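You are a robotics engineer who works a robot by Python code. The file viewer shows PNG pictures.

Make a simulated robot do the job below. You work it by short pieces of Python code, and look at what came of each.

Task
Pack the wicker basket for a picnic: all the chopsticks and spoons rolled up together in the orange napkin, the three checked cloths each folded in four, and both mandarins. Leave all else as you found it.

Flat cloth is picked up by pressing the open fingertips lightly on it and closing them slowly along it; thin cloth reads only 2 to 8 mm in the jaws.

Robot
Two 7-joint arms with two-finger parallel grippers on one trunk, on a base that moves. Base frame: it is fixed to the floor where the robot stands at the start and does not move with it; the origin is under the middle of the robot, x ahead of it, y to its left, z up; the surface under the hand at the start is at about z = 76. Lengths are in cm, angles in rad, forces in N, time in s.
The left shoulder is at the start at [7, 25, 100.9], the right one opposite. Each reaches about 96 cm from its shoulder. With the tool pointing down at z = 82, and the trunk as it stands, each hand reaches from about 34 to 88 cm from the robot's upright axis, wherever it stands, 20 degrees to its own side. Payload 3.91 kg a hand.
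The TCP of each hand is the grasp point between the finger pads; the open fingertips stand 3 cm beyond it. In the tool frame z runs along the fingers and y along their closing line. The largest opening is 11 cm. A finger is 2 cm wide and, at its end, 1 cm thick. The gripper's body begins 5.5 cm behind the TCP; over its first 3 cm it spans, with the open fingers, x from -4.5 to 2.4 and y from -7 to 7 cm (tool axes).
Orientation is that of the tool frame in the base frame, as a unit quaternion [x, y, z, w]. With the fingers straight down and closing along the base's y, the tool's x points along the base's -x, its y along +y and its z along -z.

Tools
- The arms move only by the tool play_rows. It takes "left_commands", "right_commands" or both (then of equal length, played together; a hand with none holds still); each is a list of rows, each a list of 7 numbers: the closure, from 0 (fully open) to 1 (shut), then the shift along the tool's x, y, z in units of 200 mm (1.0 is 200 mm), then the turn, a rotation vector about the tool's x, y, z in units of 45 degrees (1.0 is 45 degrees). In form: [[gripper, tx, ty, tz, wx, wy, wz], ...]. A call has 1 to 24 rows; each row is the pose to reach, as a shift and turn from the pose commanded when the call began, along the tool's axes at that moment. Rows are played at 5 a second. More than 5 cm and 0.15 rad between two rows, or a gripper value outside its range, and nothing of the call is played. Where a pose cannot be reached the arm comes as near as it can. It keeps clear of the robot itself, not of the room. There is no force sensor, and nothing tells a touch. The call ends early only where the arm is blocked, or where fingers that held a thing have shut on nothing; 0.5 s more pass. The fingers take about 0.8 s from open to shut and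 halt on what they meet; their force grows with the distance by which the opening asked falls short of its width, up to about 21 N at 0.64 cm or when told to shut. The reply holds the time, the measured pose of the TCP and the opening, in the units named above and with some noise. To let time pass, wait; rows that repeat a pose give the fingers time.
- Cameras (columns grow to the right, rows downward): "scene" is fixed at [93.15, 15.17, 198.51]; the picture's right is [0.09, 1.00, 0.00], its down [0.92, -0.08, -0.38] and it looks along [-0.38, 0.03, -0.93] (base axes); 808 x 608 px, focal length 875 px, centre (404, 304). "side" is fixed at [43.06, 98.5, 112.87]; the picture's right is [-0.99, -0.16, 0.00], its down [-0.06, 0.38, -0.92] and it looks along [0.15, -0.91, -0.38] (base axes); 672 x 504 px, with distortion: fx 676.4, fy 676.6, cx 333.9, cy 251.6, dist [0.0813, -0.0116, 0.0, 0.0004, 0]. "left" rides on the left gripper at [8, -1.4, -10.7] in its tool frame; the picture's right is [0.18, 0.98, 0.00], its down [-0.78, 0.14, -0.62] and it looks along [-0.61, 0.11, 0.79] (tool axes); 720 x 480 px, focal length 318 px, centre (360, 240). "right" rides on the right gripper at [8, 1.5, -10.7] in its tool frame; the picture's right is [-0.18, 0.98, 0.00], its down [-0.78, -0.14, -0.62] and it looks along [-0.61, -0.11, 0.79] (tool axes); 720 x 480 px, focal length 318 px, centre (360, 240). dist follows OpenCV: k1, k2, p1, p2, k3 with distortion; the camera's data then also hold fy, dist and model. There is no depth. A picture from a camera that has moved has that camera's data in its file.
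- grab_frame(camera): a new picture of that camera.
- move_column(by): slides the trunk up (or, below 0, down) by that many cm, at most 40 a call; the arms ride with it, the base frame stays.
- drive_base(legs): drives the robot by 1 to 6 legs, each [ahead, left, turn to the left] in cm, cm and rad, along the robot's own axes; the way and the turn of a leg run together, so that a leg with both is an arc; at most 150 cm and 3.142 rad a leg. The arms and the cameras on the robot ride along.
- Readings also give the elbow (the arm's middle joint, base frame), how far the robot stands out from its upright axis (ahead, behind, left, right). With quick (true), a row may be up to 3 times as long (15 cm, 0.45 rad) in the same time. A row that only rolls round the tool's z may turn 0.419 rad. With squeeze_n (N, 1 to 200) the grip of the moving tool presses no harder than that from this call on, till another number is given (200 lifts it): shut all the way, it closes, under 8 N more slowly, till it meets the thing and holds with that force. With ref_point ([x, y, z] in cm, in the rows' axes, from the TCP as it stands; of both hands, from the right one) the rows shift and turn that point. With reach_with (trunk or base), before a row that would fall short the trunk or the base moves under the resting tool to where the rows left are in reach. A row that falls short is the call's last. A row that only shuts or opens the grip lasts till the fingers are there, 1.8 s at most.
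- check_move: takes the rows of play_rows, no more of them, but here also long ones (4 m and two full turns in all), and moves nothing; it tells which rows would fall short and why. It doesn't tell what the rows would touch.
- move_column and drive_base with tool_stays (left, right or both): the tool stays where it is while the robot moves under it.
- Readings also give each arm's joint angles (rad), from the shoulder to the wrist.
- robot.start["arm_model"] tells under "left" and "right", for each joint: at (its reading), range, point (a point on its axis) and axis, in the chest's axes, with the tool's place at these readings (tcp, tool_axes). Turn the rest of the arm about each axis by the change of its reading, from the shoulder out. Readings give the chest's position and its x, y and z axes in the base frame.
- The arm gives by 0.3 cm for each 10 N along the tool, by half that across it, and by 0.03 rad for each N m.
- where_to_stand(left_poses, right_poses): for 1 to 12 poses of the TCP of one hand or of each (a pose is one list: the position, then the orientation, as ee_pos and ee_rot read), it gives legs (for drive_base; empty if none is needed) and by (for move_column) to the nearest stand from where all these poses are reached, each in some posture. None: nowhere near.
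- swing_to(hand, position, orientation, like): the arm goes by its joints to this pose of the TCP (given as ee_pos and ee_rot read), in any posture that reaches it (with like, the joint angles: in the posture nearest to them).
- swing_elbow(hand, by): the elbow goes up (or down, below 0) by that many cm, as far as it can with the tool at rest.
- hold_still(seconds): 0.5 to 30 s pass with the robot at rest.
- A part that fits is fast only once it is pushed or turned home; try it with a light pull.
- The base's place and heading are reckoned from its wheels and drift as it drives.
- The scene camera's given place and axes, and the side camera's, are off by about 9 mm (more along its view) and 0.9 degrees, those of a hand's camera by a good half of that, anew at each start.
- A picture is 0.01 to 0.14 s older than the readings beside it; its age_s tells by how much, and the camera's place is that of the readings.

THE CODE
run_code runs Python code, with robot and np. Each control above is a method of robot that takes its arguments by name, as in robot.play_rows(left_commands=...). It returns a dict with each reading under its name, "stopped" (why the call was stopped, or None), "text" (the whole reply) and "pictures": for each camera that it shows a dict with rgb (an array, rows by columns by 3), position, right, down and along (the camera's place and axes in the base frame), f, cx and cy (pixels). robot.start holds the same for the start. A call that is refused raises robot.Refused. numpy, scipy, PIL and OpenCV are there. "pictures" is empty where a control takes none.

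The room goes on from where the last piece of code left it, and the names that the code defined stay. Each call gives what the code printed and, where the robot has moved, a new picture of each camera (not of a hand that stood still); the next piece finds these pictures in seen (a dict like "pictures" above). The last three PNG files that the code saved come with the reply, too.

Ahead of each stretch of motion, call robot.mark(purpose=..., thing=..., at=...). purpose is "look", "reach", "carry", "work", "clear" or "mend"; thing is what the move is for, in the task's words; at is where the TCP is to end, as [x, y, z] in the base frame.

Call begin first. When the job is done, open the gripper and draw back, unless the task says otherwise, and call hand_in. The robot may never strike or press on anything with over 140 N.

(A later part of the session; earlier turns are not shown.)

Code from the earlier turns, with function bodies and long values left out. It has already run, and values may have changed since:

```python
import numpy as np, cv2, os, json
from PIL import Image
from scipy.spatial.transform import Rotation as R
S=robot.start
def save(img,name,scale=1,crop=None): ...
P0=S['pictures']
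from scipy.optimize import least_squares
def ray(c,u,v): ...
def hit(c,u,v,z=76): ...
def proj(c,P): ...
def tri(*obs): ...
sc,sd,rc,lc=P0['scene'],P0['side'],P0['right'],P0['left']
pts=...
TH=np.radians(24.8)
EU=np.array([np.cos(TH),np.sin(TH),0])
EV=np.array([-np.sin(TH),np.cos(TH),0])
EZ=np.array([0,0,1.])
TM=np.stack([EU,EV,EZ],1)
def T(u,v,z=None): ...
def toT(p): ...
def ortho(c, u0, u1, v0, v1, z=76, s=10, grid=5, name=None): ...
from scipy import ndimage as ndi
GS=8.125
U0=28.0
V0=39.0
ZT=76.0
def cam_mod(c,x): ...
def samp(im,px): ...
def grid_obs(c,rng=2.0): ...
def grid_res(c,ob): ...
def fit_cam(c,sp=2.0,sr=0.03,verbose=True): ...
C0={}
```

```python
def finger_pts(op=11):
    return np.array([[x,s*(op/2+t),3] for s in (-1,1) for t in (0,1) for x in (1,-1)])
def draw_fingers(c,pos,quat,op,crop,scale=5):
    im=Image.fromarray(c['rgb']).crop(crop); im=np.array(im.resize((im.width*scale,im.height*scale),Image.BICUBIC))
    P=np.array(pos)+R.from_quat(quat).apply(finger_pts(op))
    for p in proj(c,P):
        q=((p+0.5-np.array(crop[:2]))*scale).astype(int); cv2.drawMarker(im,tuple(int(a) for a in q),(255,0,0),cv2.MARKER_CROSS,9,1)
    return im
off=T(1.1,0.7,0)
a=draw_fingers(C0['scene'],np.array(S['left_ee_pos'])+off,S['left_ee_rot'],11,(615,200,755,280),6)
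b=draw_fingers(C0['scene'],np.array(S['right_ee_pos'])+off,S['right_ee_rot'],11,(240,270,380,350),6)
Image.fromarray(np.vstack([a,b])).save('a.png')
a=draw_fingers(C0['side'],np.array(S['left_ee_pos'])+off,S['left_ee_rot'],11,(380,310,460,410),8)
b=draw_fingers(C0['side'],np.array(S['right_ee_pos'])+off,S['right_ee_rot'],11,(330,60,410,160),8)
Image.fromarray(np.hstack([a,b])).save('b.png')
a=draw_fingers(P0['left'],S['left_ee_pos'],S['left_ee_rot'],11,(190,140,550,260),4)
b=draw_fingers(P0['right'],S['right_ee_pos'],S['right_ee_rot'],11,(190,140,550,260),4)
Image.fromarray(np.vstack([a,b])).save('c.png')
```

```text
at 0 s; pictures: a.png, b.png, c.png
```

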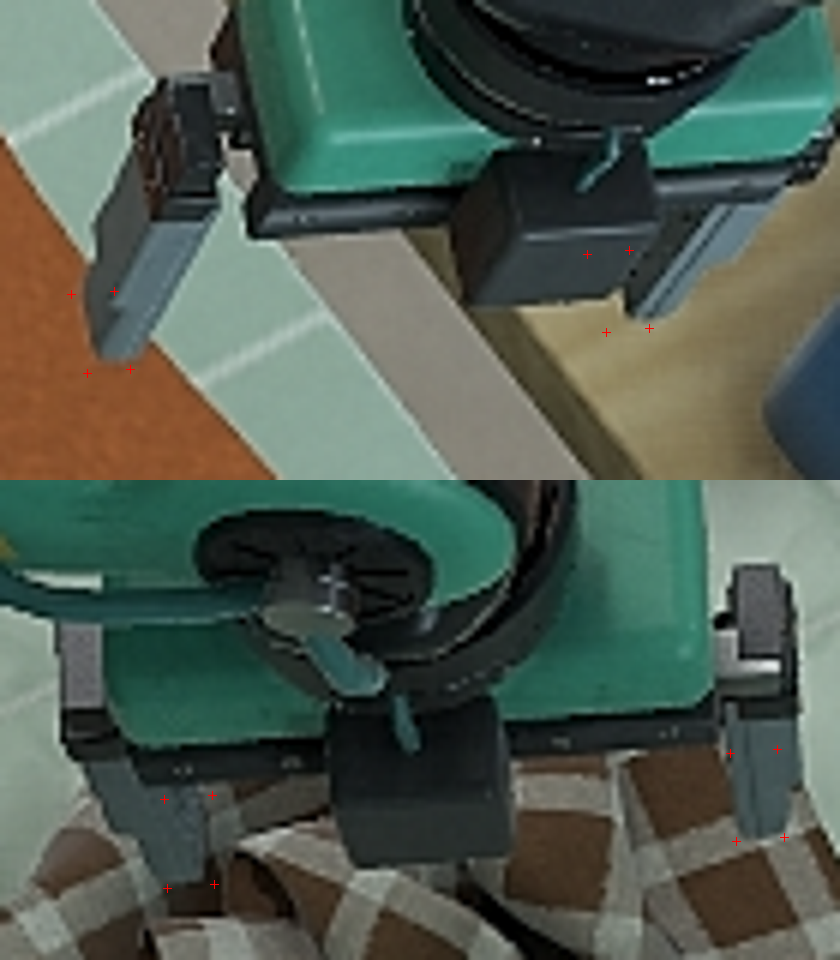

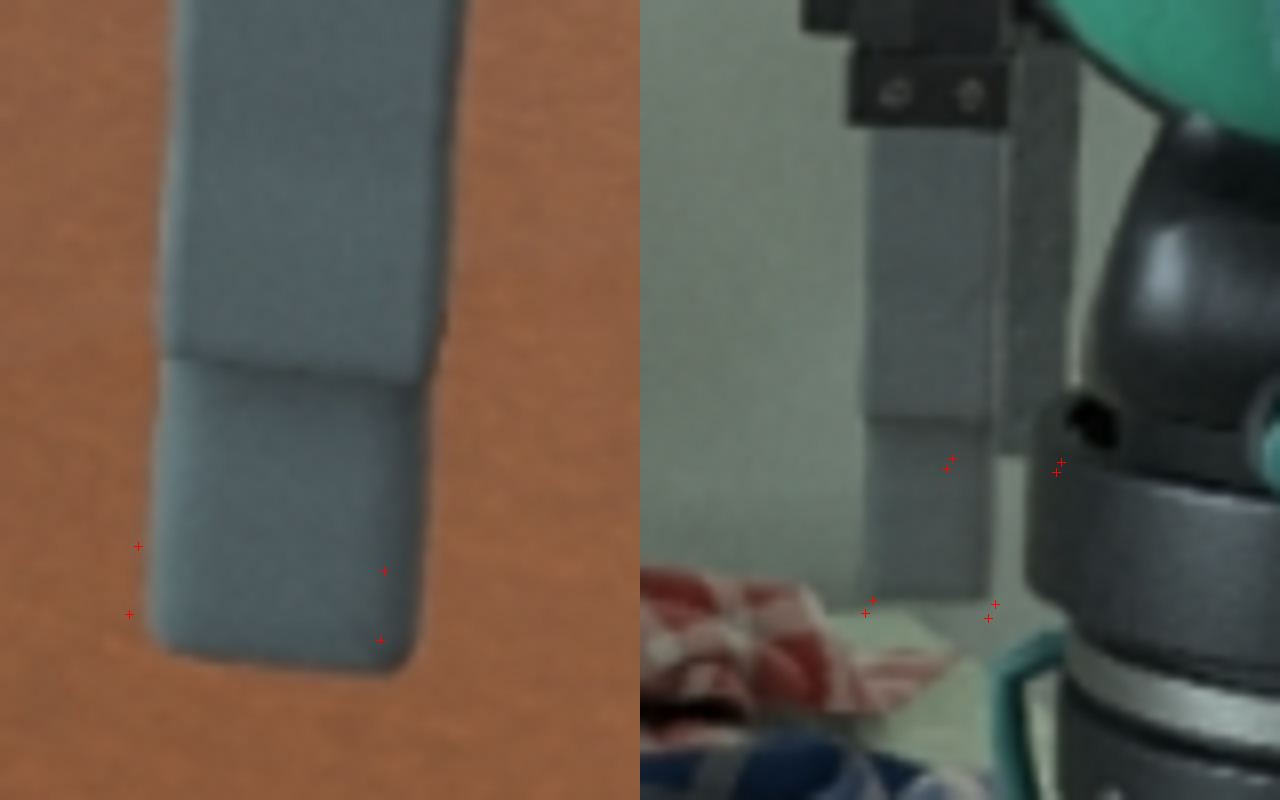

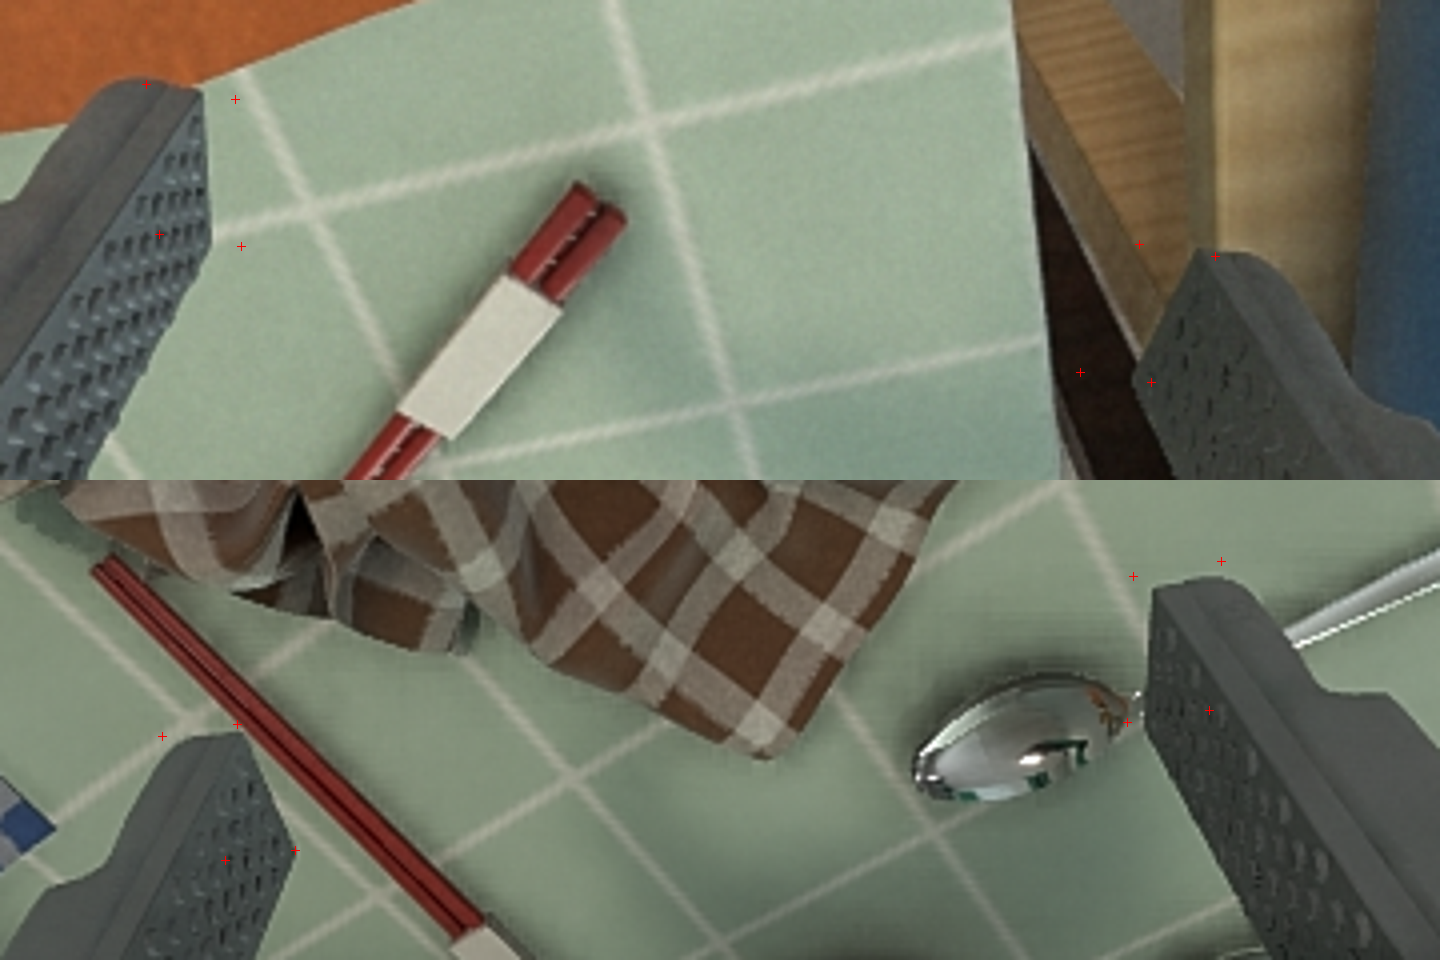

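```python
FP=np.array([[1,-5.5,3],[-1,-5.5,3],[1,5.5,3],[-1,5.5,3]],float)
FO={'left':np.array([(240.5,162.5),(242.75,200.25),(489,201.25),(472.5,234.5)]),
    'right':np.array([(250.75,202.25),(263.5,232.5),(478,166.75),(475.5,202.5)])}
HE={}
for h in ('left','right'):
    c=C0[h]; p0=np.array(S[h+'_ee_pos']); Rq=R.from_quat(S[h+'_ee_rot'])
    r=least_squares(lambda x:(proj(c,p0+x+Rq.apply(FP))-FO[h]).ravel(),np.zeros(3))
    p=p0+r.x
    print(h,'table-frame minus told',toT(r.x),'res',r.fun)
    Rm=Rq.as_matrix()
    HE[h]=dict(p=Rm.T@(c['position']-p),M=Rm.T@np.stack([c['right'],c['down'],c['along']],1))
    print(HE[h]['p'])
    HE[h]['p0']=p
a=draw_fingers(C0['scene'],HE['left']['p0'],S['left_ee_rot'],11,(615,200,755,280),6)
b=draw_fingers(C0['scene'],HE['right']['p0'],S['right_ee_rot'],11,(240,270,380,350),6)
Image.fromarray(np.vstack([a,b])).save('a.png')
a=draw_fingers(C0['side'],HE['left']['p0'],S['left_ee_rot'],11,(380,310,460,410),8)
b=draw_fingers(C0['side'],HE['right']['p0'],S['right_ee_rot'],11,(330,60,410,160),8)
Image.fromarray(np.hstack([a,b])).save('b.png')
```

```text
left table-frame minus told [0.82 1.26 0.37] res [ 0.05 -0.8   0.13  2.48  0.05 -1.62 -0.25 -0.  ]
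[ 7.22 -1.69 -9.54]
right table-frame minus told [0.92 0.8  0.64] res [-0.59  0.45  1.28  1.82 -0.65 -1.59  0.1  -0.41]
[  8.19   1.33 -10.57]
at 0 s; pictures: a.png, b.png
```

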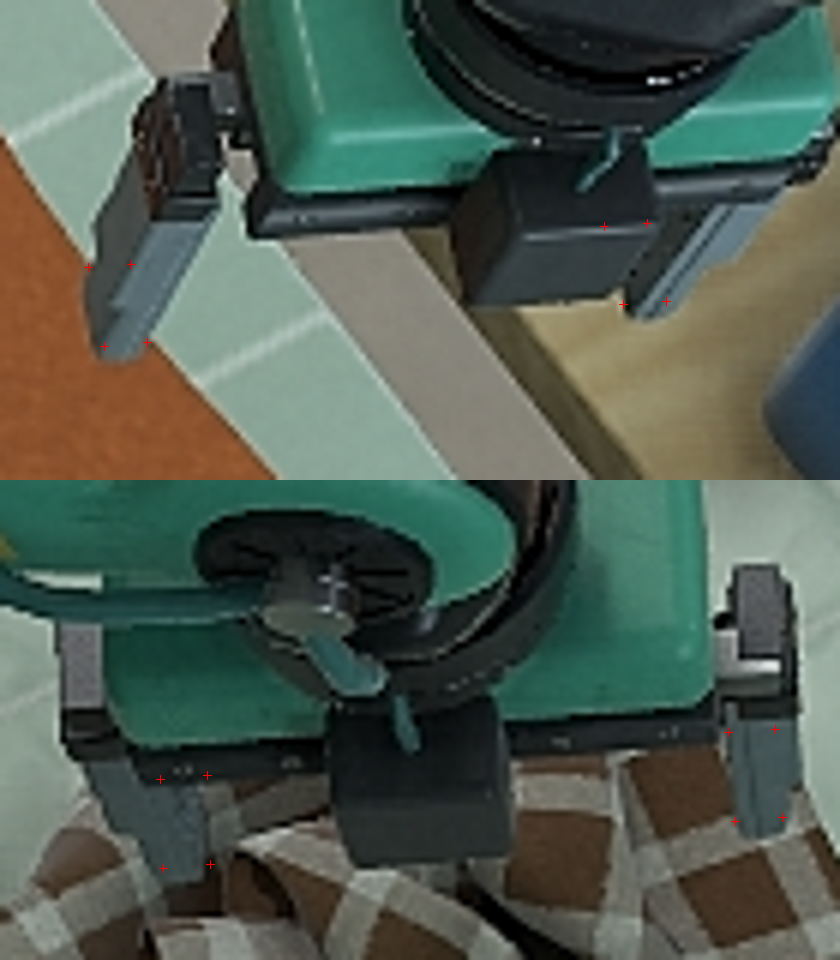

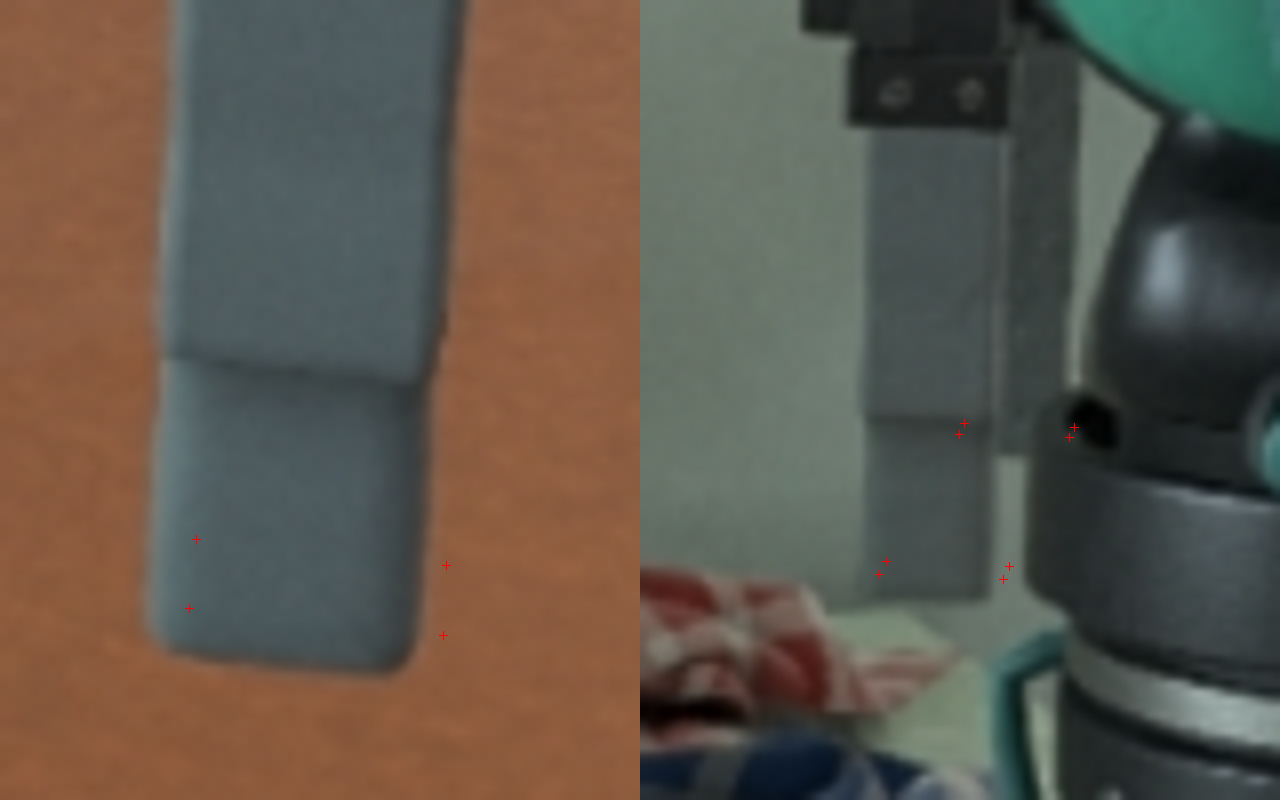

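```python
# ---- hand-eye (refined with the fixed cameras' view of the fingertips)
OFF={'left':np.array([1.05,1.26,0.0]),'right':np.array([1.15,0.75,0.25])}   # table frame minus told
for h in ('left','right'):
    Rm=R.from_quat(S[h+'_ee_rot']).as_matrix(); p=np.array(S[h+'_ee_pos'])+TM@OFF[h]
    HE[h]['p']=Rm.T@(C0[h]['position']-p); print(h,HE[h]['p'])
RT=R.from_matrix(TM)
DOWN=R.from_quat([0,1,0,0])
def ori(yaw=0,lu=0,lv=0):
    # table-frame orientation; lu: body leans toward +u (deg), lv: body leans toward +v
    return R.from_euler('y',lu,degrees=True)*R.from_euler('x',-lv,degrees=True)*R.from_euler('z',yaw,degrees=True)*DOWN
AM=S['arm_model']
def fk(h,q):
    m=AM[h]; Rm=np.eye(3); t=np.zeros(3); pts=[];axs=[]
    for i in range(7):
        a=np.array(m['axis'][i]); a/=np.linalg.norm(a); p=np.array(m['point'][i])
        pts.append(Rm@p+t); axs.append(Rm@a)
        Ri=R.from_rotvec(a*(q[i]-m['at'][i])).as_matrix()
        t=Rm@(p-Ri@p)+t; Rm=Rm@Ri
    return Rm@np.array(m['tcp'])+t, Rm@np.array(m['tool_axes']).T, np.array(pts), np.array(axs)
def ik(h,p,Rq,q0,chest,it=80):
    lo,hi=np.array(AM[h]['range']).T; lo=lo+.05; hi=hi-.05; q=np.array(q0,float); mid=(lo+hi)/2
    tp=np.array(p)-np.array(chest); tR=Rq.as_matrix()
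    for k in range(it):
        c,M,pts,axs=fk(h,q)
        e=np.r_[tp-c,20*R.from_matrix(tR@M.T).as_rotvec()]
        J=np.vstack([np.cross(axs,c-pts).T,20*axs.T])
        Ji=J.T@np.linalg.inv(J@J.T+4*np.eye(6))
        g=-((q-mid)/((hi-lo)/2))**5*0.15*(k<it-15)
        dq=Ji@e+(np.eye(7)-np.linalg.pinv(J)@J)@g
        dq*=min(1,0.3/(abs(dq).max()+1e-9)); q=np.clip(q+dq,lo,hi)
    return q,np.linalg.norm(e),pts[3]+chest
for ch in [(1.3,12,101),(1.3,12,113)]:
  print(ch)
  for h,lst in {'left':[((75.6,22,79),-53),((56,20,79),-90),((62.5,27,79),-90),((33.5,27,79),-90),((52,27,97),-90),((71,27,80),-90),((54,25,100),-90)],
              'right':[((61,-32.3,79),0),((53,20,79),90),((67,-8,79),79),((79.6,-7,79),90),((62.5,10,79),90),((33.5,10,79),90),((52,10,97),90),((71,10,80),90),((54,12,100),90)]}.items():
    q=S[h+'_joint angles']
    for p,y in lst:
        q,e,el=ik(h,p,ori(y),q,ch); print(h,p,y,q,round(e,2),el)
```

```text
left [ 7.42 -1.79 -9.91]
right [  8.43   1.27 -10.96]
(1.3, 12, 101)
left (75.6, 22, 79) -53 [ 1.54  0.27 -1.6   1.01  1.57 -1.52 -0.18] 0.0 [47.04 45.52 99.89]
left (56, 20, 79) -90 [ 1.6   0.51 -1.69  1.8   1.58 -1.46 -0.28] 0.0 [ 43.77  54.73 102.07]
left (62.5, 27, 79) -90 [ 1.58  0.6  -1.66  1.64  1.57 -1.48 -0.53] 0.0 [ 42.1   57.75 101.27]
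left (33.5, 27, 79) -90 [ 1.61  0.78 -1.74  2.46  1.48 -1.46  0.17] 2.5 [ 37.67  63.63 102.18]
left (52, 27, 97) -90 [ 1.99  0.7  -1.69  1.92  1.93 -1.61 -0.36] 0.0 [ 37.25  60.92 113.94]
left (71, 27, 80) -90 [ 1.57  0.46 -1.63  1.3   1.59 -1.51 -0.74] 0.0 [ 44.63  52.93 101.16]
left (54, 25, 100) -90 [ 2.03  0.62 -1.68  1.81  1.97 -1.63 -0.39] 0.0 [ 38.29  58.4  115.85]
right (61, -32.3, 79) 0 [ 1.5   1.11 -1.55  1.6   1.54 -1.53  0.5 ] 0.0 [ 27.54 -48.12  99.63]
right (53, 20, 79) 90 [ 1.61  0.13 -1.69  1.62  1.6  -1.45 -0.09] 0.0 [ 47.86 -16.44 102.3 ]
right (67, -8, 79) 79 [ 1.56  0.62 -1.64  1.49  1.57 -1.5  -0.51] 0.0 [ 41.64 -34.88 100.68]
right (79.6, -7, 79) 90 [ 1.51  0.32 -1.54  0.84  1.52 -1.55 -1.05] 0.0 [ 46.56 -23.73  98.99]
right (62.5, 10, 79) 90 [ 1.58  0.31 -1.67  1.49  1.59 -1.48 -0.39] 0.0 [ 46.71 -23.36 101.32]
right (33.5, 10, 79) 90 [ 1.68  0.32 -1.77  2.32  1.54 -1.38  0.41] 0.0 [ 46.31 -24.04 105.08]
right (52, 10, 97) 90 [ 1.96  0.37 -1.65  1.77  1.94 -1.57 -0.19] 0.0 [ 43.09 -25.96 115.42]
right (71, 10, 80) 90 [ 1.57  0.19 -1.63  1.13  1.59 -1.52 -0.63] 0.0 [ 47.64 -18.7  100.81]
right (54, 12, 100) 90 [ 1.99  0.31 -1.64  1.64  1.98 -1.61 -0.24] 0.0 [ 43.28 -23.41 116.9 ]
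(1.3, 12, 113)
left (75.6, 22, 79) -53 [ 1.34  0.23 -1.54  0.91  1.41 -1.41 -0.23] 0.0 [ 46.36  43.9  104.15]
left (56, 20, 79) -90 [ 1.33  0.5  -1.65  1.73  1.33 -1.41 -0.31] 0.0 [ 43.02  54.1  104.41]
left (62.5, 27, 79) -90 [ 1.32  0.57 -1.6   1.57  1.36 -1.41 -0.56] 0.0 [ 41.54  56.85 104.47]
left (33.5, 27, 79) -90 [ 1.2   0.79 -1.74  2.41  1.07 -1.49  0.1 ] 0.0 [ 35.44  63.77 102.07]
left (52, 27, 97) -90 [ 1.73  0.72 -1.69  1.99  1.68 -1.51 -0.31] 0.0 [ 38.99  61.62 118.12]
left (71, 27, 80) -90 [ 1.34  0.43 -1.57  1.22  1.41 -1.42 -0.77] 0.0 [ 44.18  51.85 104.95]
left (54, 25, 100) -90 [ 1.79  0.65 -1.69  1.91  1.75 -1.53 -0.33] 0.0 [ 40.25  59.37 120.32]
right (61, -32.3, 79) 0 [ 1.22  1.06 -1.46  1.53  1.41 -1.37  0.48] 0.0 [ 27.98 -47.16 105.85]
right (53, 20, 79) 90 [ 1.34  0.12 -1.69  1.55  1.35 -1.42 -0.12] 0.0 [ 46.86 -16.06 103.89]
right (67, -8, 79) 79 [ 1.31  0.59 -1.57  1.42  1.38 -1.41 -0.54] 0.0 [ 41.21 -33.82 104.39]
right (79.6, -7, 79) 90 [ 1.32  0.26 -1.44  0.72  1.36 -1.43 -1.11] 0.0 [ 45.96 -21.54 103.47]
right (62.5, 10, 79) 90 [ 1.33  0.29 -1.62  1.42  1.36 -1.42 -0.42] 0.0 [ 45.81 -22.57 103.83]
right (33.5, 10, 79) 90 [ 1.33  0.34 -1.84  2.23  1.18 -1.44  0.37] 0.0 [ 45.15 -24.73 103.58]
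right (52, 10, 97) 90 [ 1.74  0.38 -1.7   1.84  1.71 -1.47 -0.13] 0.0 [ 45.28 -26.28 119.38]
right (71, 10, 80) 90 [ 1.35  0.16 -1.57  1.05  1.4  -1.43 -0.67] 0.0 [ 46.83 -17.57 104.39]
right (54, 12, 100) 90 [ 1.79  0.32 -1.68  1.74  1.77 -1.5  -0.18] 0.0 [ 45.64 -24.03 121.23]
at 0 s; pictures: none, as the robot has not moved
```

```python
from scipy.spatial.transform import Slerp
from scipy.interpolate import PchipInterpolator
HANDS=('left','right')
ST={'last':S,'yaw':0.0}
CMD={}
def sync(r,hs=HANDS):
    for h in hs: CMD[h]=[np.array(r[h+'_ee_pos'],float),R.from_quat(r[h+'_ee_rot']),CMD[h][2] if h in CMD else 11.0]
sync(S)
def _piv():
    b=ST['last']['robot x, y, heading']; return toT([b[0],b[1],0])
def t2w(h,p,Rq=None):
    Rz=R.from_euler('z',ST['yaw']); pv=_piv(); w=Rz.apply(toT(p)-pv)+pv+OFF[h]
    return w if Rq is None else (w,Rz*RT.inv()*Rq)
def w2t(h,w,Rw=None):
    Rz=R.from_euler('z',-ST['yaw']); pv=_piv(); p=TM@(Rz.apply(np.array(w,float)-OFF[h]-pv)+pv)
    return p if Rw is None else (p,RT*Rz*Rw)
def cur(h): return t2w(h,CMD[h][0],CMD[h][1])
def meas(h): r=ST['last']; return t2w(h,np.array(r[h+'_ee_pos']),R.from_quat(r[h+'_ee_rot']))
def mark(purpose,thing,h,w): robot.mark(purpose=purpose,thing=thing,at=[round(float(a),1) for a in w2t(h,w)])
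def W(p=None,o=None,g=None,n=None,v=4.0,w=0.135,stop=False): return dict(p=p,o=o,g=g,n=n,v=v,w=w,stop=stop)
def expand(paths):
    # paths: {hand:[waypoints]}, waypoints of both hands are passed together; g is the opening in cm
    hs=list(paths); N=max(len(p) for p in paths.values())
    state={h:[*cur(h),CMD[h][2]] for h in hs}; out={h:[] for h in hs}
    for i in range(N):
        tg={};n=1
        for h in hs:
            w=paths[h][i] if i<len(paths[h]) else W()
            p0,o0,g0=state[h]
            p1=p0 if w['p'] is None else np.array(w['p'],float); o1=o0 if w['o'] is None else w['o']; g1=g0 if w['g'] is None else w['g']
            tg[h]=(p1,o1,g1); rv=(o0.inv()*o1).as_rotvec()
            roll=np.linalg.norm(rv[:2])<2e-3
            n=max(n,w['n'] or 1,int(np.ceil(np.linalg.norm(p1-p0)/w['v']-1e-6)),int(np.ceil(np.linalg.norm(rv)/w['w']-1e-6)))
        for h in hs:
            p0,o0,g0=state[h]; p1,o1,g1=tg[h]; rv=(o0.inv()*o1).as_rotvec()
            for k in range(1,n+1):
                f=k/n; out[h].append((p0+(p1-p0)*f,o0*R.from_rotvec(rv*f),g0+(g1-g0)*f))
            state[h]=list(tg[h])
    return out
def rows_for(h,seq):
    p0,o0,_=CMD[h]; rows=[]
    for p,o,g in seq:
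        pt,ot=w2t(h,p,o)
        rows.append([float(np.clip(1-g/11,0,1))]+[float(a) for a in o0.inv().apply(pt-p0)/20]+[float(a) for a in (o0.inv()*ot).as_rotvec()/(np.pi/4)])
    return rows
def report(hs=HANDS):
    r=ST['last']
    for h in hs:
        m,mo=meas(h); c,co=cur(h)
        print(h,'at',m,'err',m-c,'rot err %.3f'%(co.inv()*mo).magnitude(),'open',r[h+'_opening'],'q',np.array(r[h+'_joint angles']))
def play(seqs,quiet=False,**kw):
    n=len(next(iter(seqs.values()))); nc=int(np.ceil(n/24)); step=int(np.ceil(n/nc))
    for a in range(0,n,step):
        r=robot.play_rows(**{h+'_commands':rows_for(h,s[a:a+step]) for h,s in seqs.items()},**kw)
        ST['last']=r
        for h,s in seqs.items():
            p,o,g=s[a:a+step][-1]; CMD[h]=[*w2t(h,p,o),g]
        if r['stopped']:
            print('STOPPED',r['stopped']); print(r['text']); report(list(seqs)); sync(r,list(seqs)); raise RuntimeError('stopped')
    if not quiet: print('t',r['time_s'],'rows',n); report(list(seqs))
    return r
def go(left=None,right=None,**kw):
    return play(expand({h:p for h,p in (('left',left),('right',right)) if p}),**kw)
def check(left=None,right=None):
    seqs=expand({h:p for h,p in (('left',left),('right',right)) if p}); n=len(next(iter(seqs.values())))
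    idx=np.unique(np.linspace(0,n-1,min(n,24)).round().astype(int))
    r=robot.check_move(**{h+'_commands':rows_for(h,[s[i] for i in idx]) for h,s in seqs.items()}); print(n,'rows:',r['text'])
FIX={k:C0[k] for k in ('scene','side')}
def cam(name,pic=None,fit=True,verbose=False):
    pic=pic or robot.grab_frame(camera=name)['pictures'][name]
    if name in FIX: return {**FIX[name],'rgb':pic['rgb']}
    w,o=meas(name); Rm=(RT*o).as_matrix(); M=Rm@HE[name]['M']
    c={**pic,'position':TM@w+Rm@HE[name]['p'],'right':M[:,0],'down':M[:,1],'along':M[:,2]}
    if not fit: return c
    c2,x=fit_cam(c,sp=0.7,sr=0.012,verbose=verbose)
    if x is not None:
        Rm2=R.from_rotvec(x[3:]).as_matrix()@Rm; tcp=toT(c2['position']-Rm2@HE[name]['p'])
        c2['tcp_err']=tcp-w; c2['rot_err']=np.degrees(toT(x[3:]))
        if verbose: print(name,'tcp by grid',tcp,'minus believed',tcp-w)
    return c2
def hitT(c,u,v,z=76): return toT(hit(c,u,v,z))
def projT(c,w): return proj(c,np.asarray(w,float)@TM.T)
def base_w():
    b=ST['last']['robot x, y, heading']; return toT([b[0],b[1],0])[:2]+(OFF['left']+OFF['right'])[:2]/2, b[2]-TH+ST['yaw']
def drive_to(u,v,th=0,**kw):
    b,a=base_w(); d=np.array([u,v])-b; dt=th-a; am=a+dt/2
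    l=np.array([np.cos(am)*d[0]+np.sin(am)*d[1],-np.sin(am)*d[0]+np.cos(am)*d[1]])/np.sinc(dt/2/np.pi)
    r=robot.drive_base(legs=[[float(l[0]),float(l[1]),float(dt)]],**kw); ST['last']=r; sync(r); print('stopped',r['stopped'],'t',r['time_s'],'base',base_w()); return r
def column(by,**kw):
    r=robot.move_column(by=by,**kw); ST['last']=r; sync(r); print('stopped',r['stopped'],'chest',r['chest position']); return r
mark('reach','chopsticks','left',cur('left')[0])
drive_to(0.5,12,tool_stays='both'); 
column(12,tool_stays='both'); report()
for h in HANDS: cam(h,verbose=True)
```

```text
stopped None t 4.2 base (array([ 0.55, 11.75]), np.float64(-0.002841654494593726))
stopped None chest [-4.52, 9.66, 112.68]
left at [64.21 33.03 92.19] err [0. 0. 0.] rot err 0.000 open 10.99 q [ 1.97  0.59 -2.2   1.61  1.91 -1.18  0.42]
right at [ 52.01 -15.59  97.79] err [0. 0. 0.] rot err 0.000 open 10.99 q [ 1.68  1.   -1.59  2.02  1.66 -1.61  1.45]
n 84 med 0.06 dpos(T) [-0.04  0.   -0.11] drot deg [-0.05 -0.04 -0.26]
left tcp by grid [64.17 32.99 92.09] minus believed [-0.04 -0.04 -0.1 ]
n 171 med 0.06 dpos(T) [-0.06 -0.15 -0.  ] drot deg [-0.25 -0.01 -0.2 ]
right tcp by grid [ 51.94 -15.81  97.81] minus believed [-0.07 -0.22  0.02]
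at 7 s; pictures: scene, side
```

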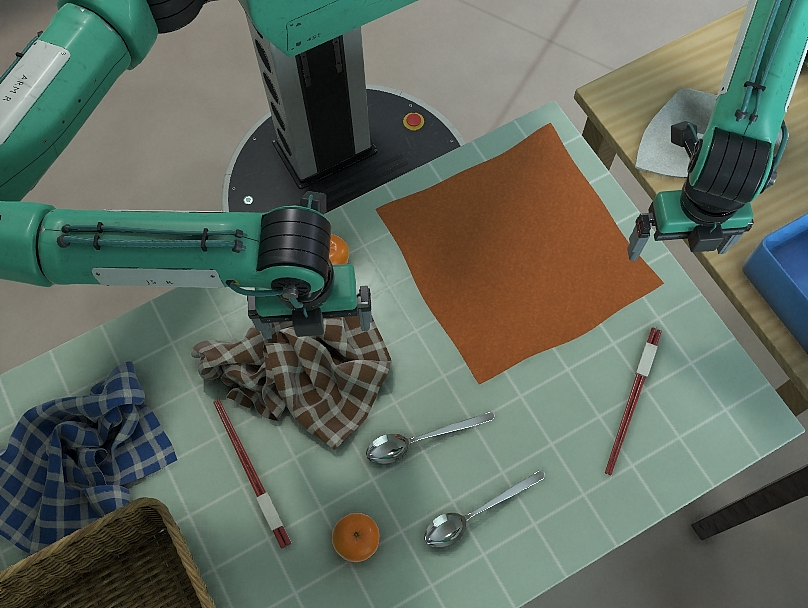

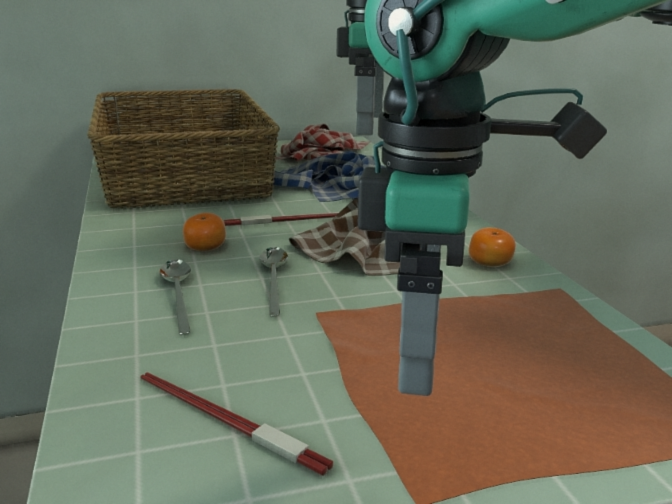

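```python
ST['yaw']=np.radians(-0.2)
for h in HANDS:
    c=cam(h); OFF[h]=OFF[h]+c['tcp_err']*np.array([1,1,0.5]); print(OFF[h])
def avg_cam(name,n=4):
    c=cam(name); c['rgb']=np.mean([c['rgb']]+[robot.grab_frame(camera=name)['pictures'][name]['rgb'] for _ in range(n-1)],0).astype(np.uint8); return c
c=avg_cam('scene')
ortho(c,44,88,-38,34,z=76.5,s=20,name='a.png')
cr=cam('right'); ortho(cr,28,70,-92,-2,z=77.5,s=17,name='b.png')
cs=avg_cam('side'); save(cs['rgb'],'c.png',4,(130,200,370,350))
```

```text
[ 0.94  1.44 -0.05]
[1.17 0.71 0.26]
at 7 s; pictures: a.png, b.png, c.png
```

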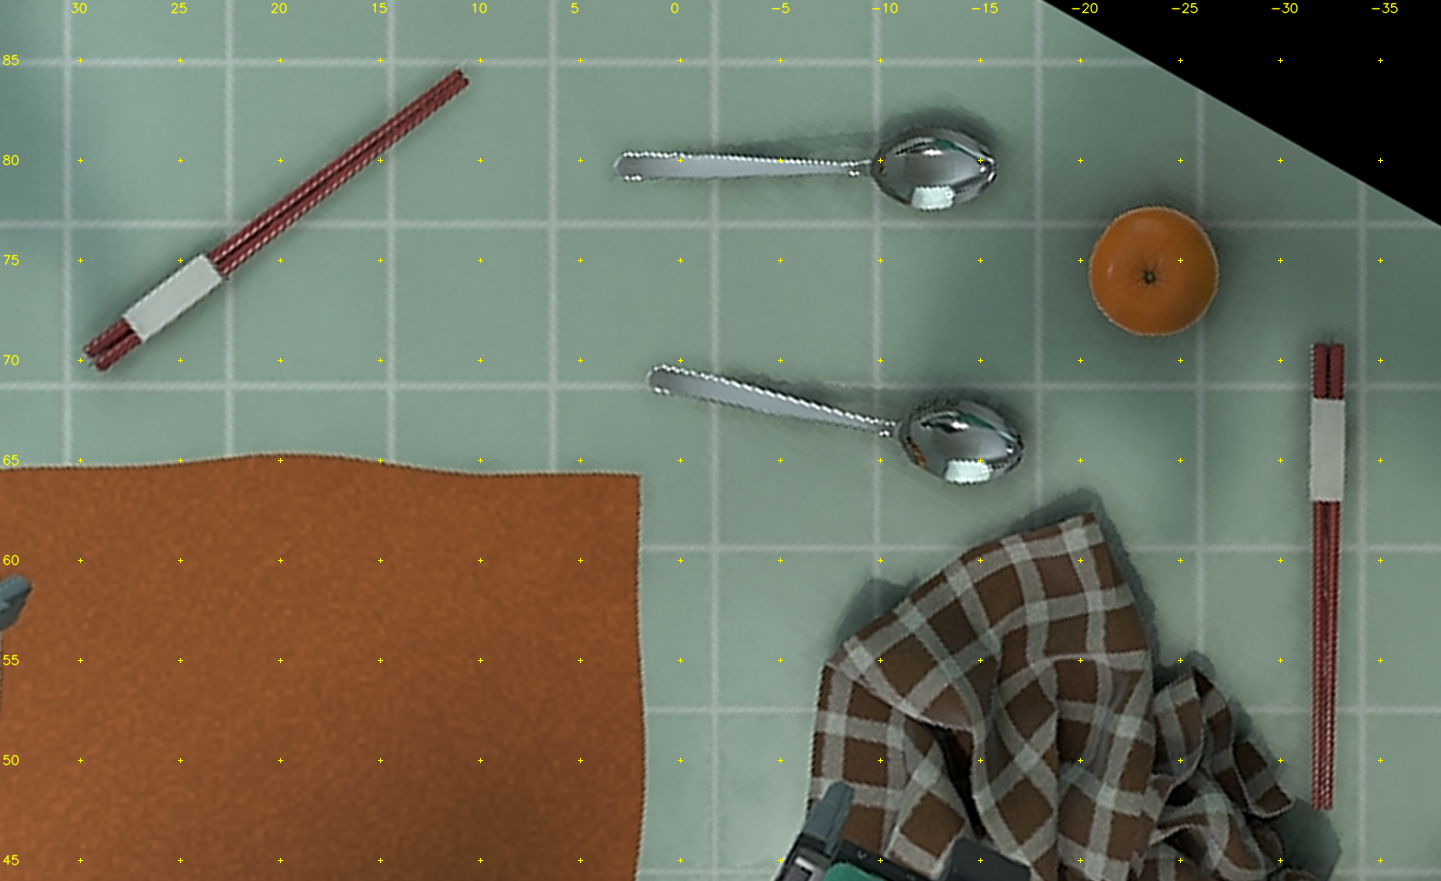

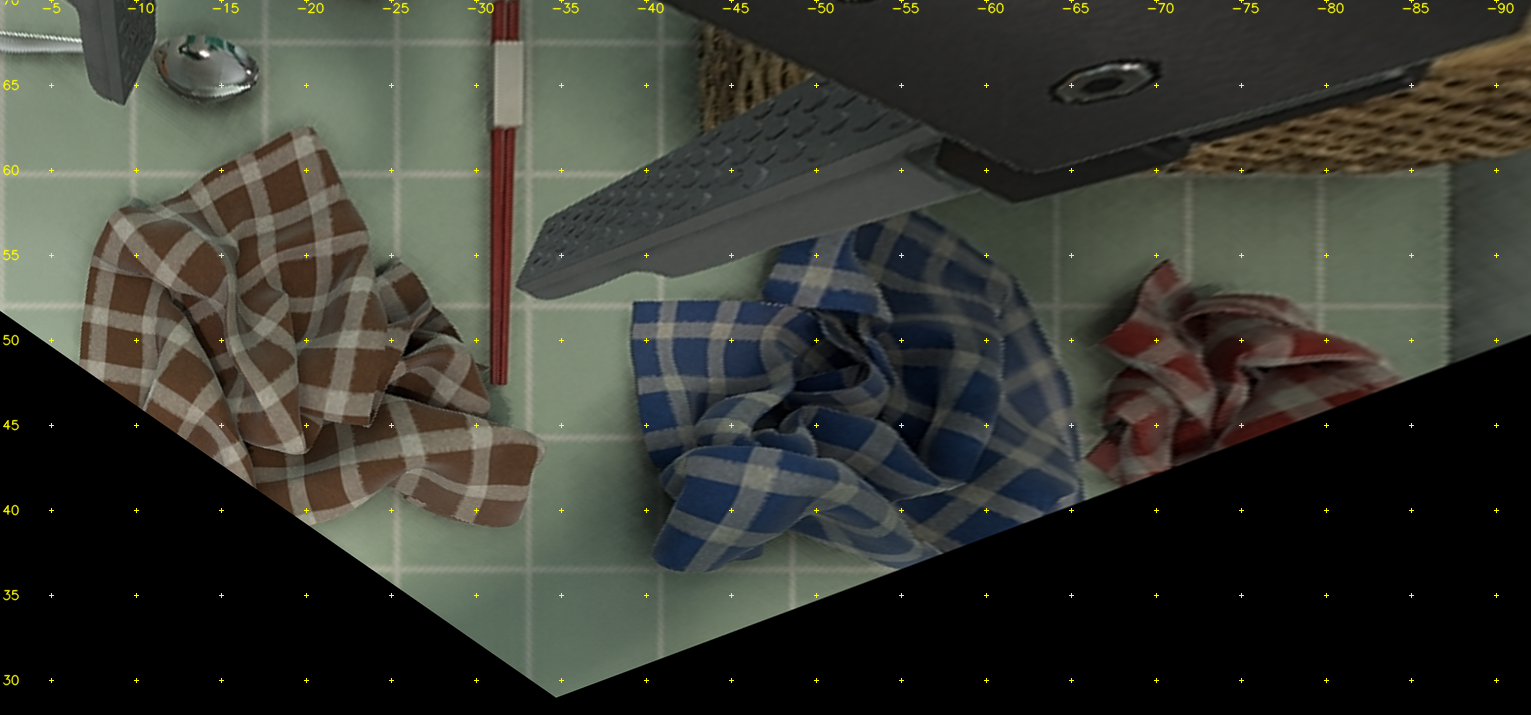

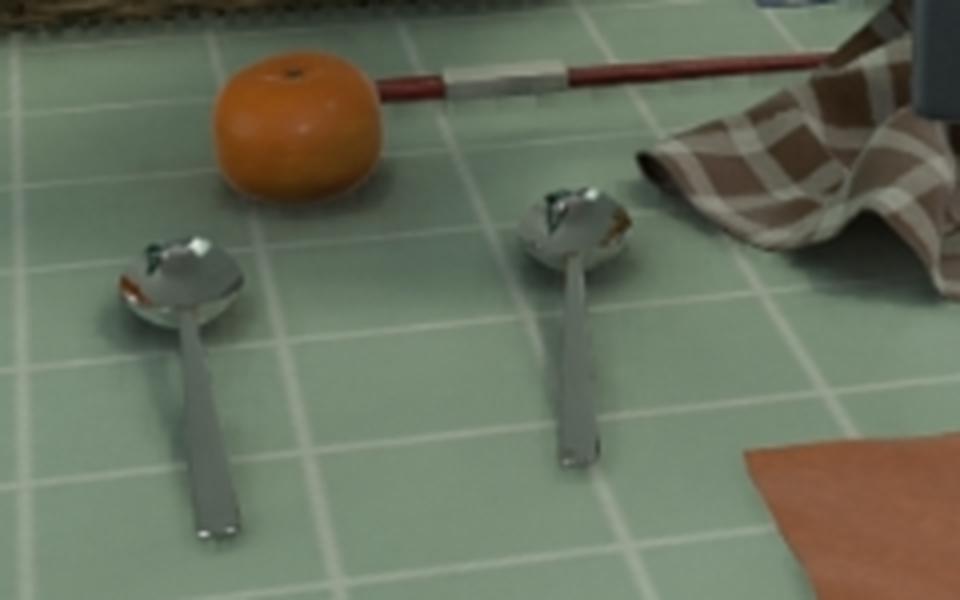

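```python
cL=np.array([75.8,21.7]); cR=np.array([61.1,-32.3])
mark('reach','chopsticks','left',[*cL,79.1])
Lp=[W([*cL,85.5],ori(-52.3),3.6),W([*cL,81.5],n=2)]
Rp=[W([*cR,87],ori(-0.9),3.6),W([*cR,81.5],n=2)]
check(Lp,Rp)
go(Lp,Rp)
def tips(h):
    w,o=meas(h); op=ST['last'][h+'_opening']
    return w+o.apply(np.array([[1,-op/2,3],[-1,-op/2,3],[-1,op/2,3],[1,op/2,3]]))
def view(h,z=76.5,r=12,s=25,name=None,c=None,ctr=None,verbose=True):
    c=c or cam(h,verbose=verbose); w,o=meas(h); e=c.get('tcp_err',np.zeros(3))
    ctr=w if ctr is None else ctr
    u0,u1,v0,v1=ctr[0]-r,ctr[0]+r,ctr[1]-r,ctr[1]+r
    im=ortho(c,u0,u1,v0,v1,z=z,s=s,grid=2 if r<13 else 5)
    pts=np.array([[(v1-p[1])*s,(u1-p[0])*s] for p in tips(h)+e]).round().astype(np.int32)
    cv2.polylines(im,[pts],True,(0,255,255),1)
    if name: Image.fromarray(im).save(name)
    return im
Image.fromarray(np.hstack([view('left'),view('right')])).save('a.png')
```

```text
8 rows: every row is in reach
t 9.2 rows 8
left at [75.79 21.71 81.73] err [-0.01  0.01  0.23] rot err 0.005 open 3.63 q [ 1.63  0.18 -2.09  0.94  1.94 -1.2  -0.23]
right at [ 61.05 -32.26  81.69] err [-0.05  0.04  0.19] rot err 0.007 open 3.63 q [ 1.43  1.07 -1.68  1.57  1.5  -1.33  0.52]
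n 64 med 0.11 dpos(T) [ 0.17 -0.26 -0.29] drot deg [-0.11  0.04 -0.15]
left tcp by grid [75.93 21.42 81.44] minus believed [ 0.15 -0.29 -0.28]
n 40 med 0.05 dpos(T) [-0.04 -0.37 -0.35] drot deg [-0.57  0.29  0.22]
right tcp by grid [ 60.96 -32.71  81.31] minus believed [-0.09 -0.44 -0.38]
at 9 s; pictures: scene, right, left, side, a.png
```

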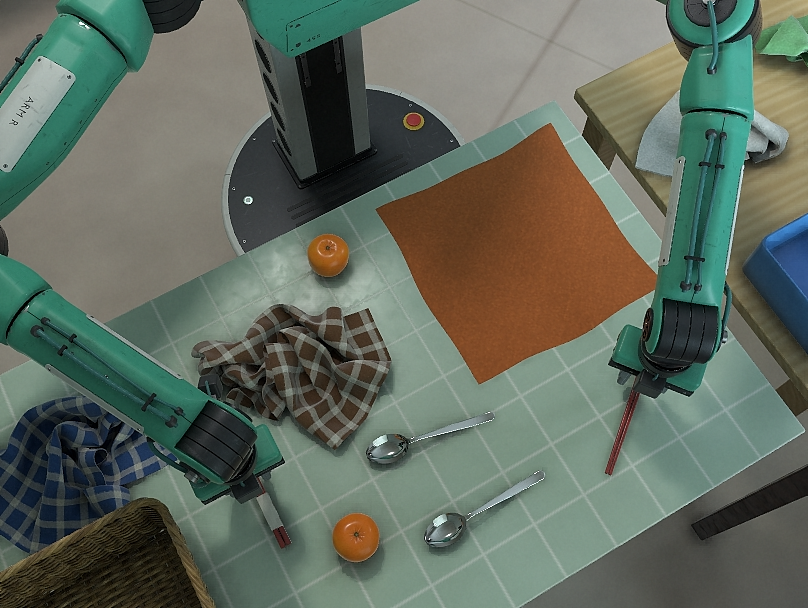

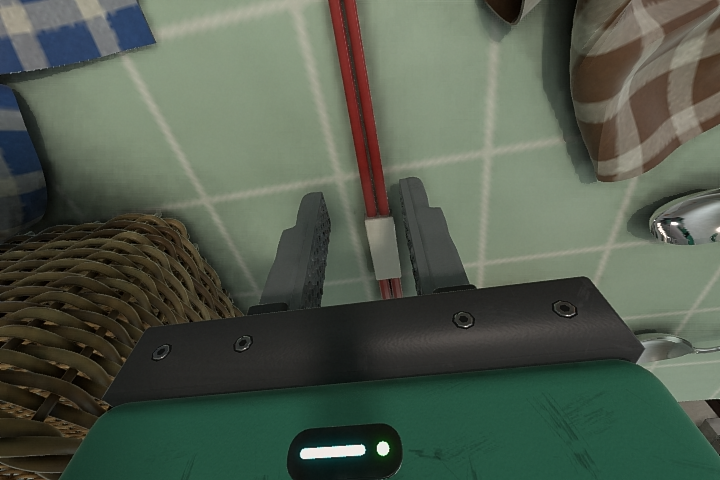

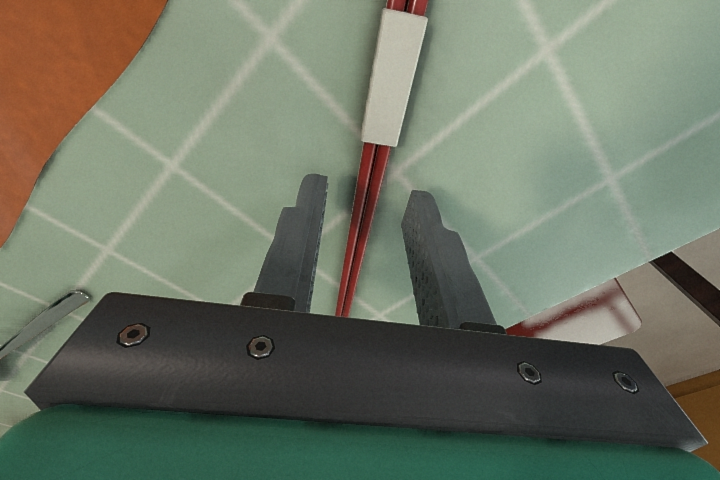

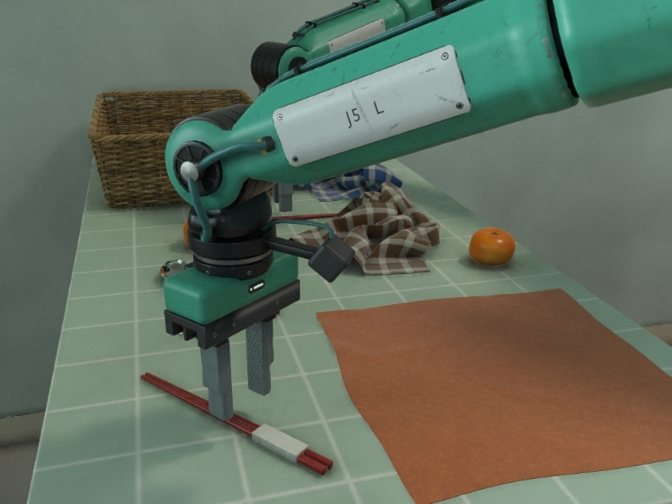

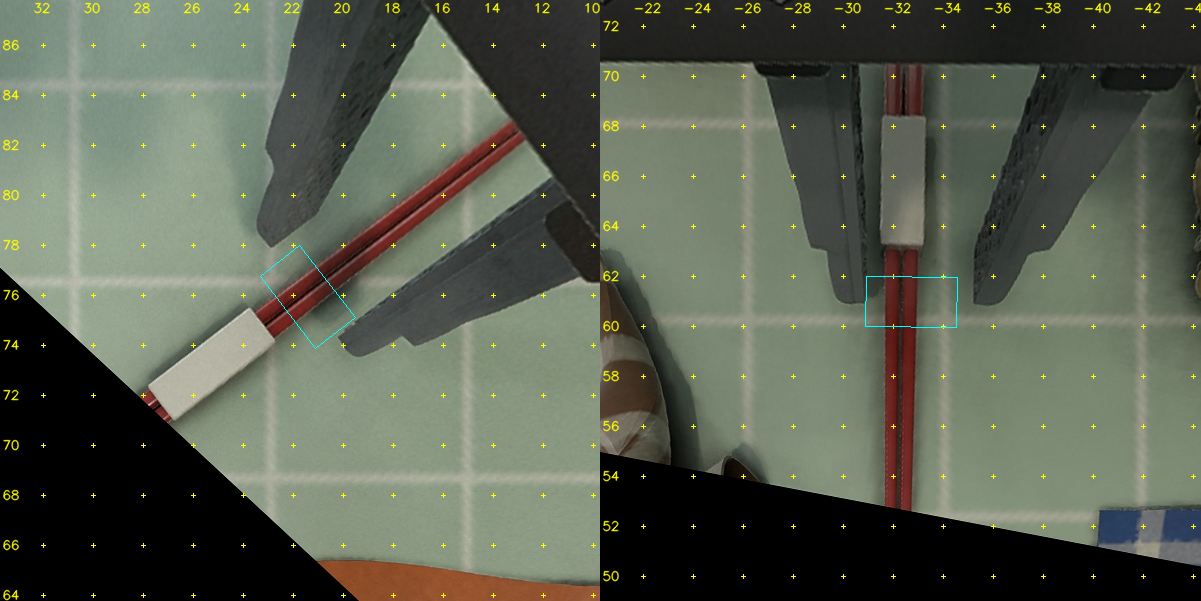

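```python
def cam(name,fit=True,verbose=False):
    r=robot.grab_frame(camera=name); pic=r['pictures'][name]
    if 'left_ee_pos' in r: ST['last']={**ST['last'],**{k:v for k,v in r.items() if k!='pictures'}}
    if name in FIX: return {**FIX[name],'rgb':pic['rgb']}
    w,o=meas(name); Rm=(RT*o).as_matrix(); M=Rm@HE[name]['M']
    c={**pic,'position':TM@w+Rm@HE[name]['p'],'right':M[:,0],'down':M[:,1],'along':M[:,2]}
    if not fit: return c
    c2,x=fit_cam(c,sp=0.7,sr=0.012,verbose=verbose)
    if x is not None:
        Rm2=R.from_rotvec(x[3:]).as_matrix()@Rm; tcp=toT(c2['position']-Rm2@HE[name]['p'])
        c2['tcp_err']=tcp-w; c2['rot_err']=np.degrees(toT(x[3:]))
        if verbose: print(name,'tcp by grid',tcp,'minus believed',tcp-w)
    return c2
print(robot.grab_frame(camera='left').keys())
for h in HANDS:
    c=cam(h,verbose=True); OFF[h]=OFF[h]+c['tcp_err']; print(OFF[h])
report()
go([W([*cL,79.05],v=1.2)],[W([*cR,79.05],v=1.2)])
for h in HANDS: cam(h,verbose=True)
report()
```

```text
dict_keys(['stopped', 'text', 'taken', 'pictures'])
n 63 med 0.1 dpos(T) [ 0.17 -0.26 -0.29] drot deg [-0.1   0.04 -0.14]
left tcp by grid [75.93 21.42 81.44] minus believed [ 0.15 -0.29 -0.29]
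[ 1.09  1.15 -0.34]
n 41 med 0.04 dpos(T) [-0.04 -0.36 -0.35] drot deg [-0.58  0.28  0.22]
right tcp by grid [ 60.96 -32.7   81.31] minus believed [-0.09 -0.44 -0.38]
[ 1.09  0.27 -0.12]
left at [75.93 21.42 81.44] err [-0.01  0.01  0.23] rot err 0.005 open 3.63 q [ 1.63  0.18 -2.09  0.94  1.94 -1.2  -0.23]
right at [ 60.96 -32.7   81.31] err [-0.05  0.04  0.19] rot err 0.007 open 3.63 q [ 1.43  1.07 -1.68  1.57  1.5  -1.33  0.52]
t 10.1 rows 2
left at [75.7  21.77 79.32] err [-0.1   0.07  0.27] rot err 0.005 open 3.63 q [ 1.59  0.18 -2.09  0.93  1.92 -1.17 -0.23]
right at [ 60.99 -32.3   79.33] err [-0.11 -0.    0.28] rot err 0.007 open 3.63 q [ 1.4   1.05 -1.68  1.55  1.48 -1.3   0.53]
n 44 med 0.13 dpos(T) [ 0.04  0.05 -0.07] drot deg [-0.11  0.05 -0.16]
left tcp by grid [75.72 21.78 79.26] minus believed [ 0.01  0.02 -0.06]
n 29 med 0.1 dpos(T) [ 0.05  0.15 -0.03] drot deg [-0.68  0.28  0.13]
right tcp by grid [ 60.99 -32.26  79.28] minus believed [-0.    0.04 -0.05]
left at [75.7  21.77 79.32] err [-0.1   0.07  0.27] rot err 0.005 open 3.63 q [ 1.59  0.18 -2.09  0.93  1.92 -1.17 -0.23]
right at [ 60.99 -32.3   79.33] err [-0.11 -0.    0.28] rot err 0.007 open 3.63 q [ 1.4   1.05 -1.68  1.55  1.48 -1.3   0.53]
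at 10 s; pictures: scene, right, left, side
```

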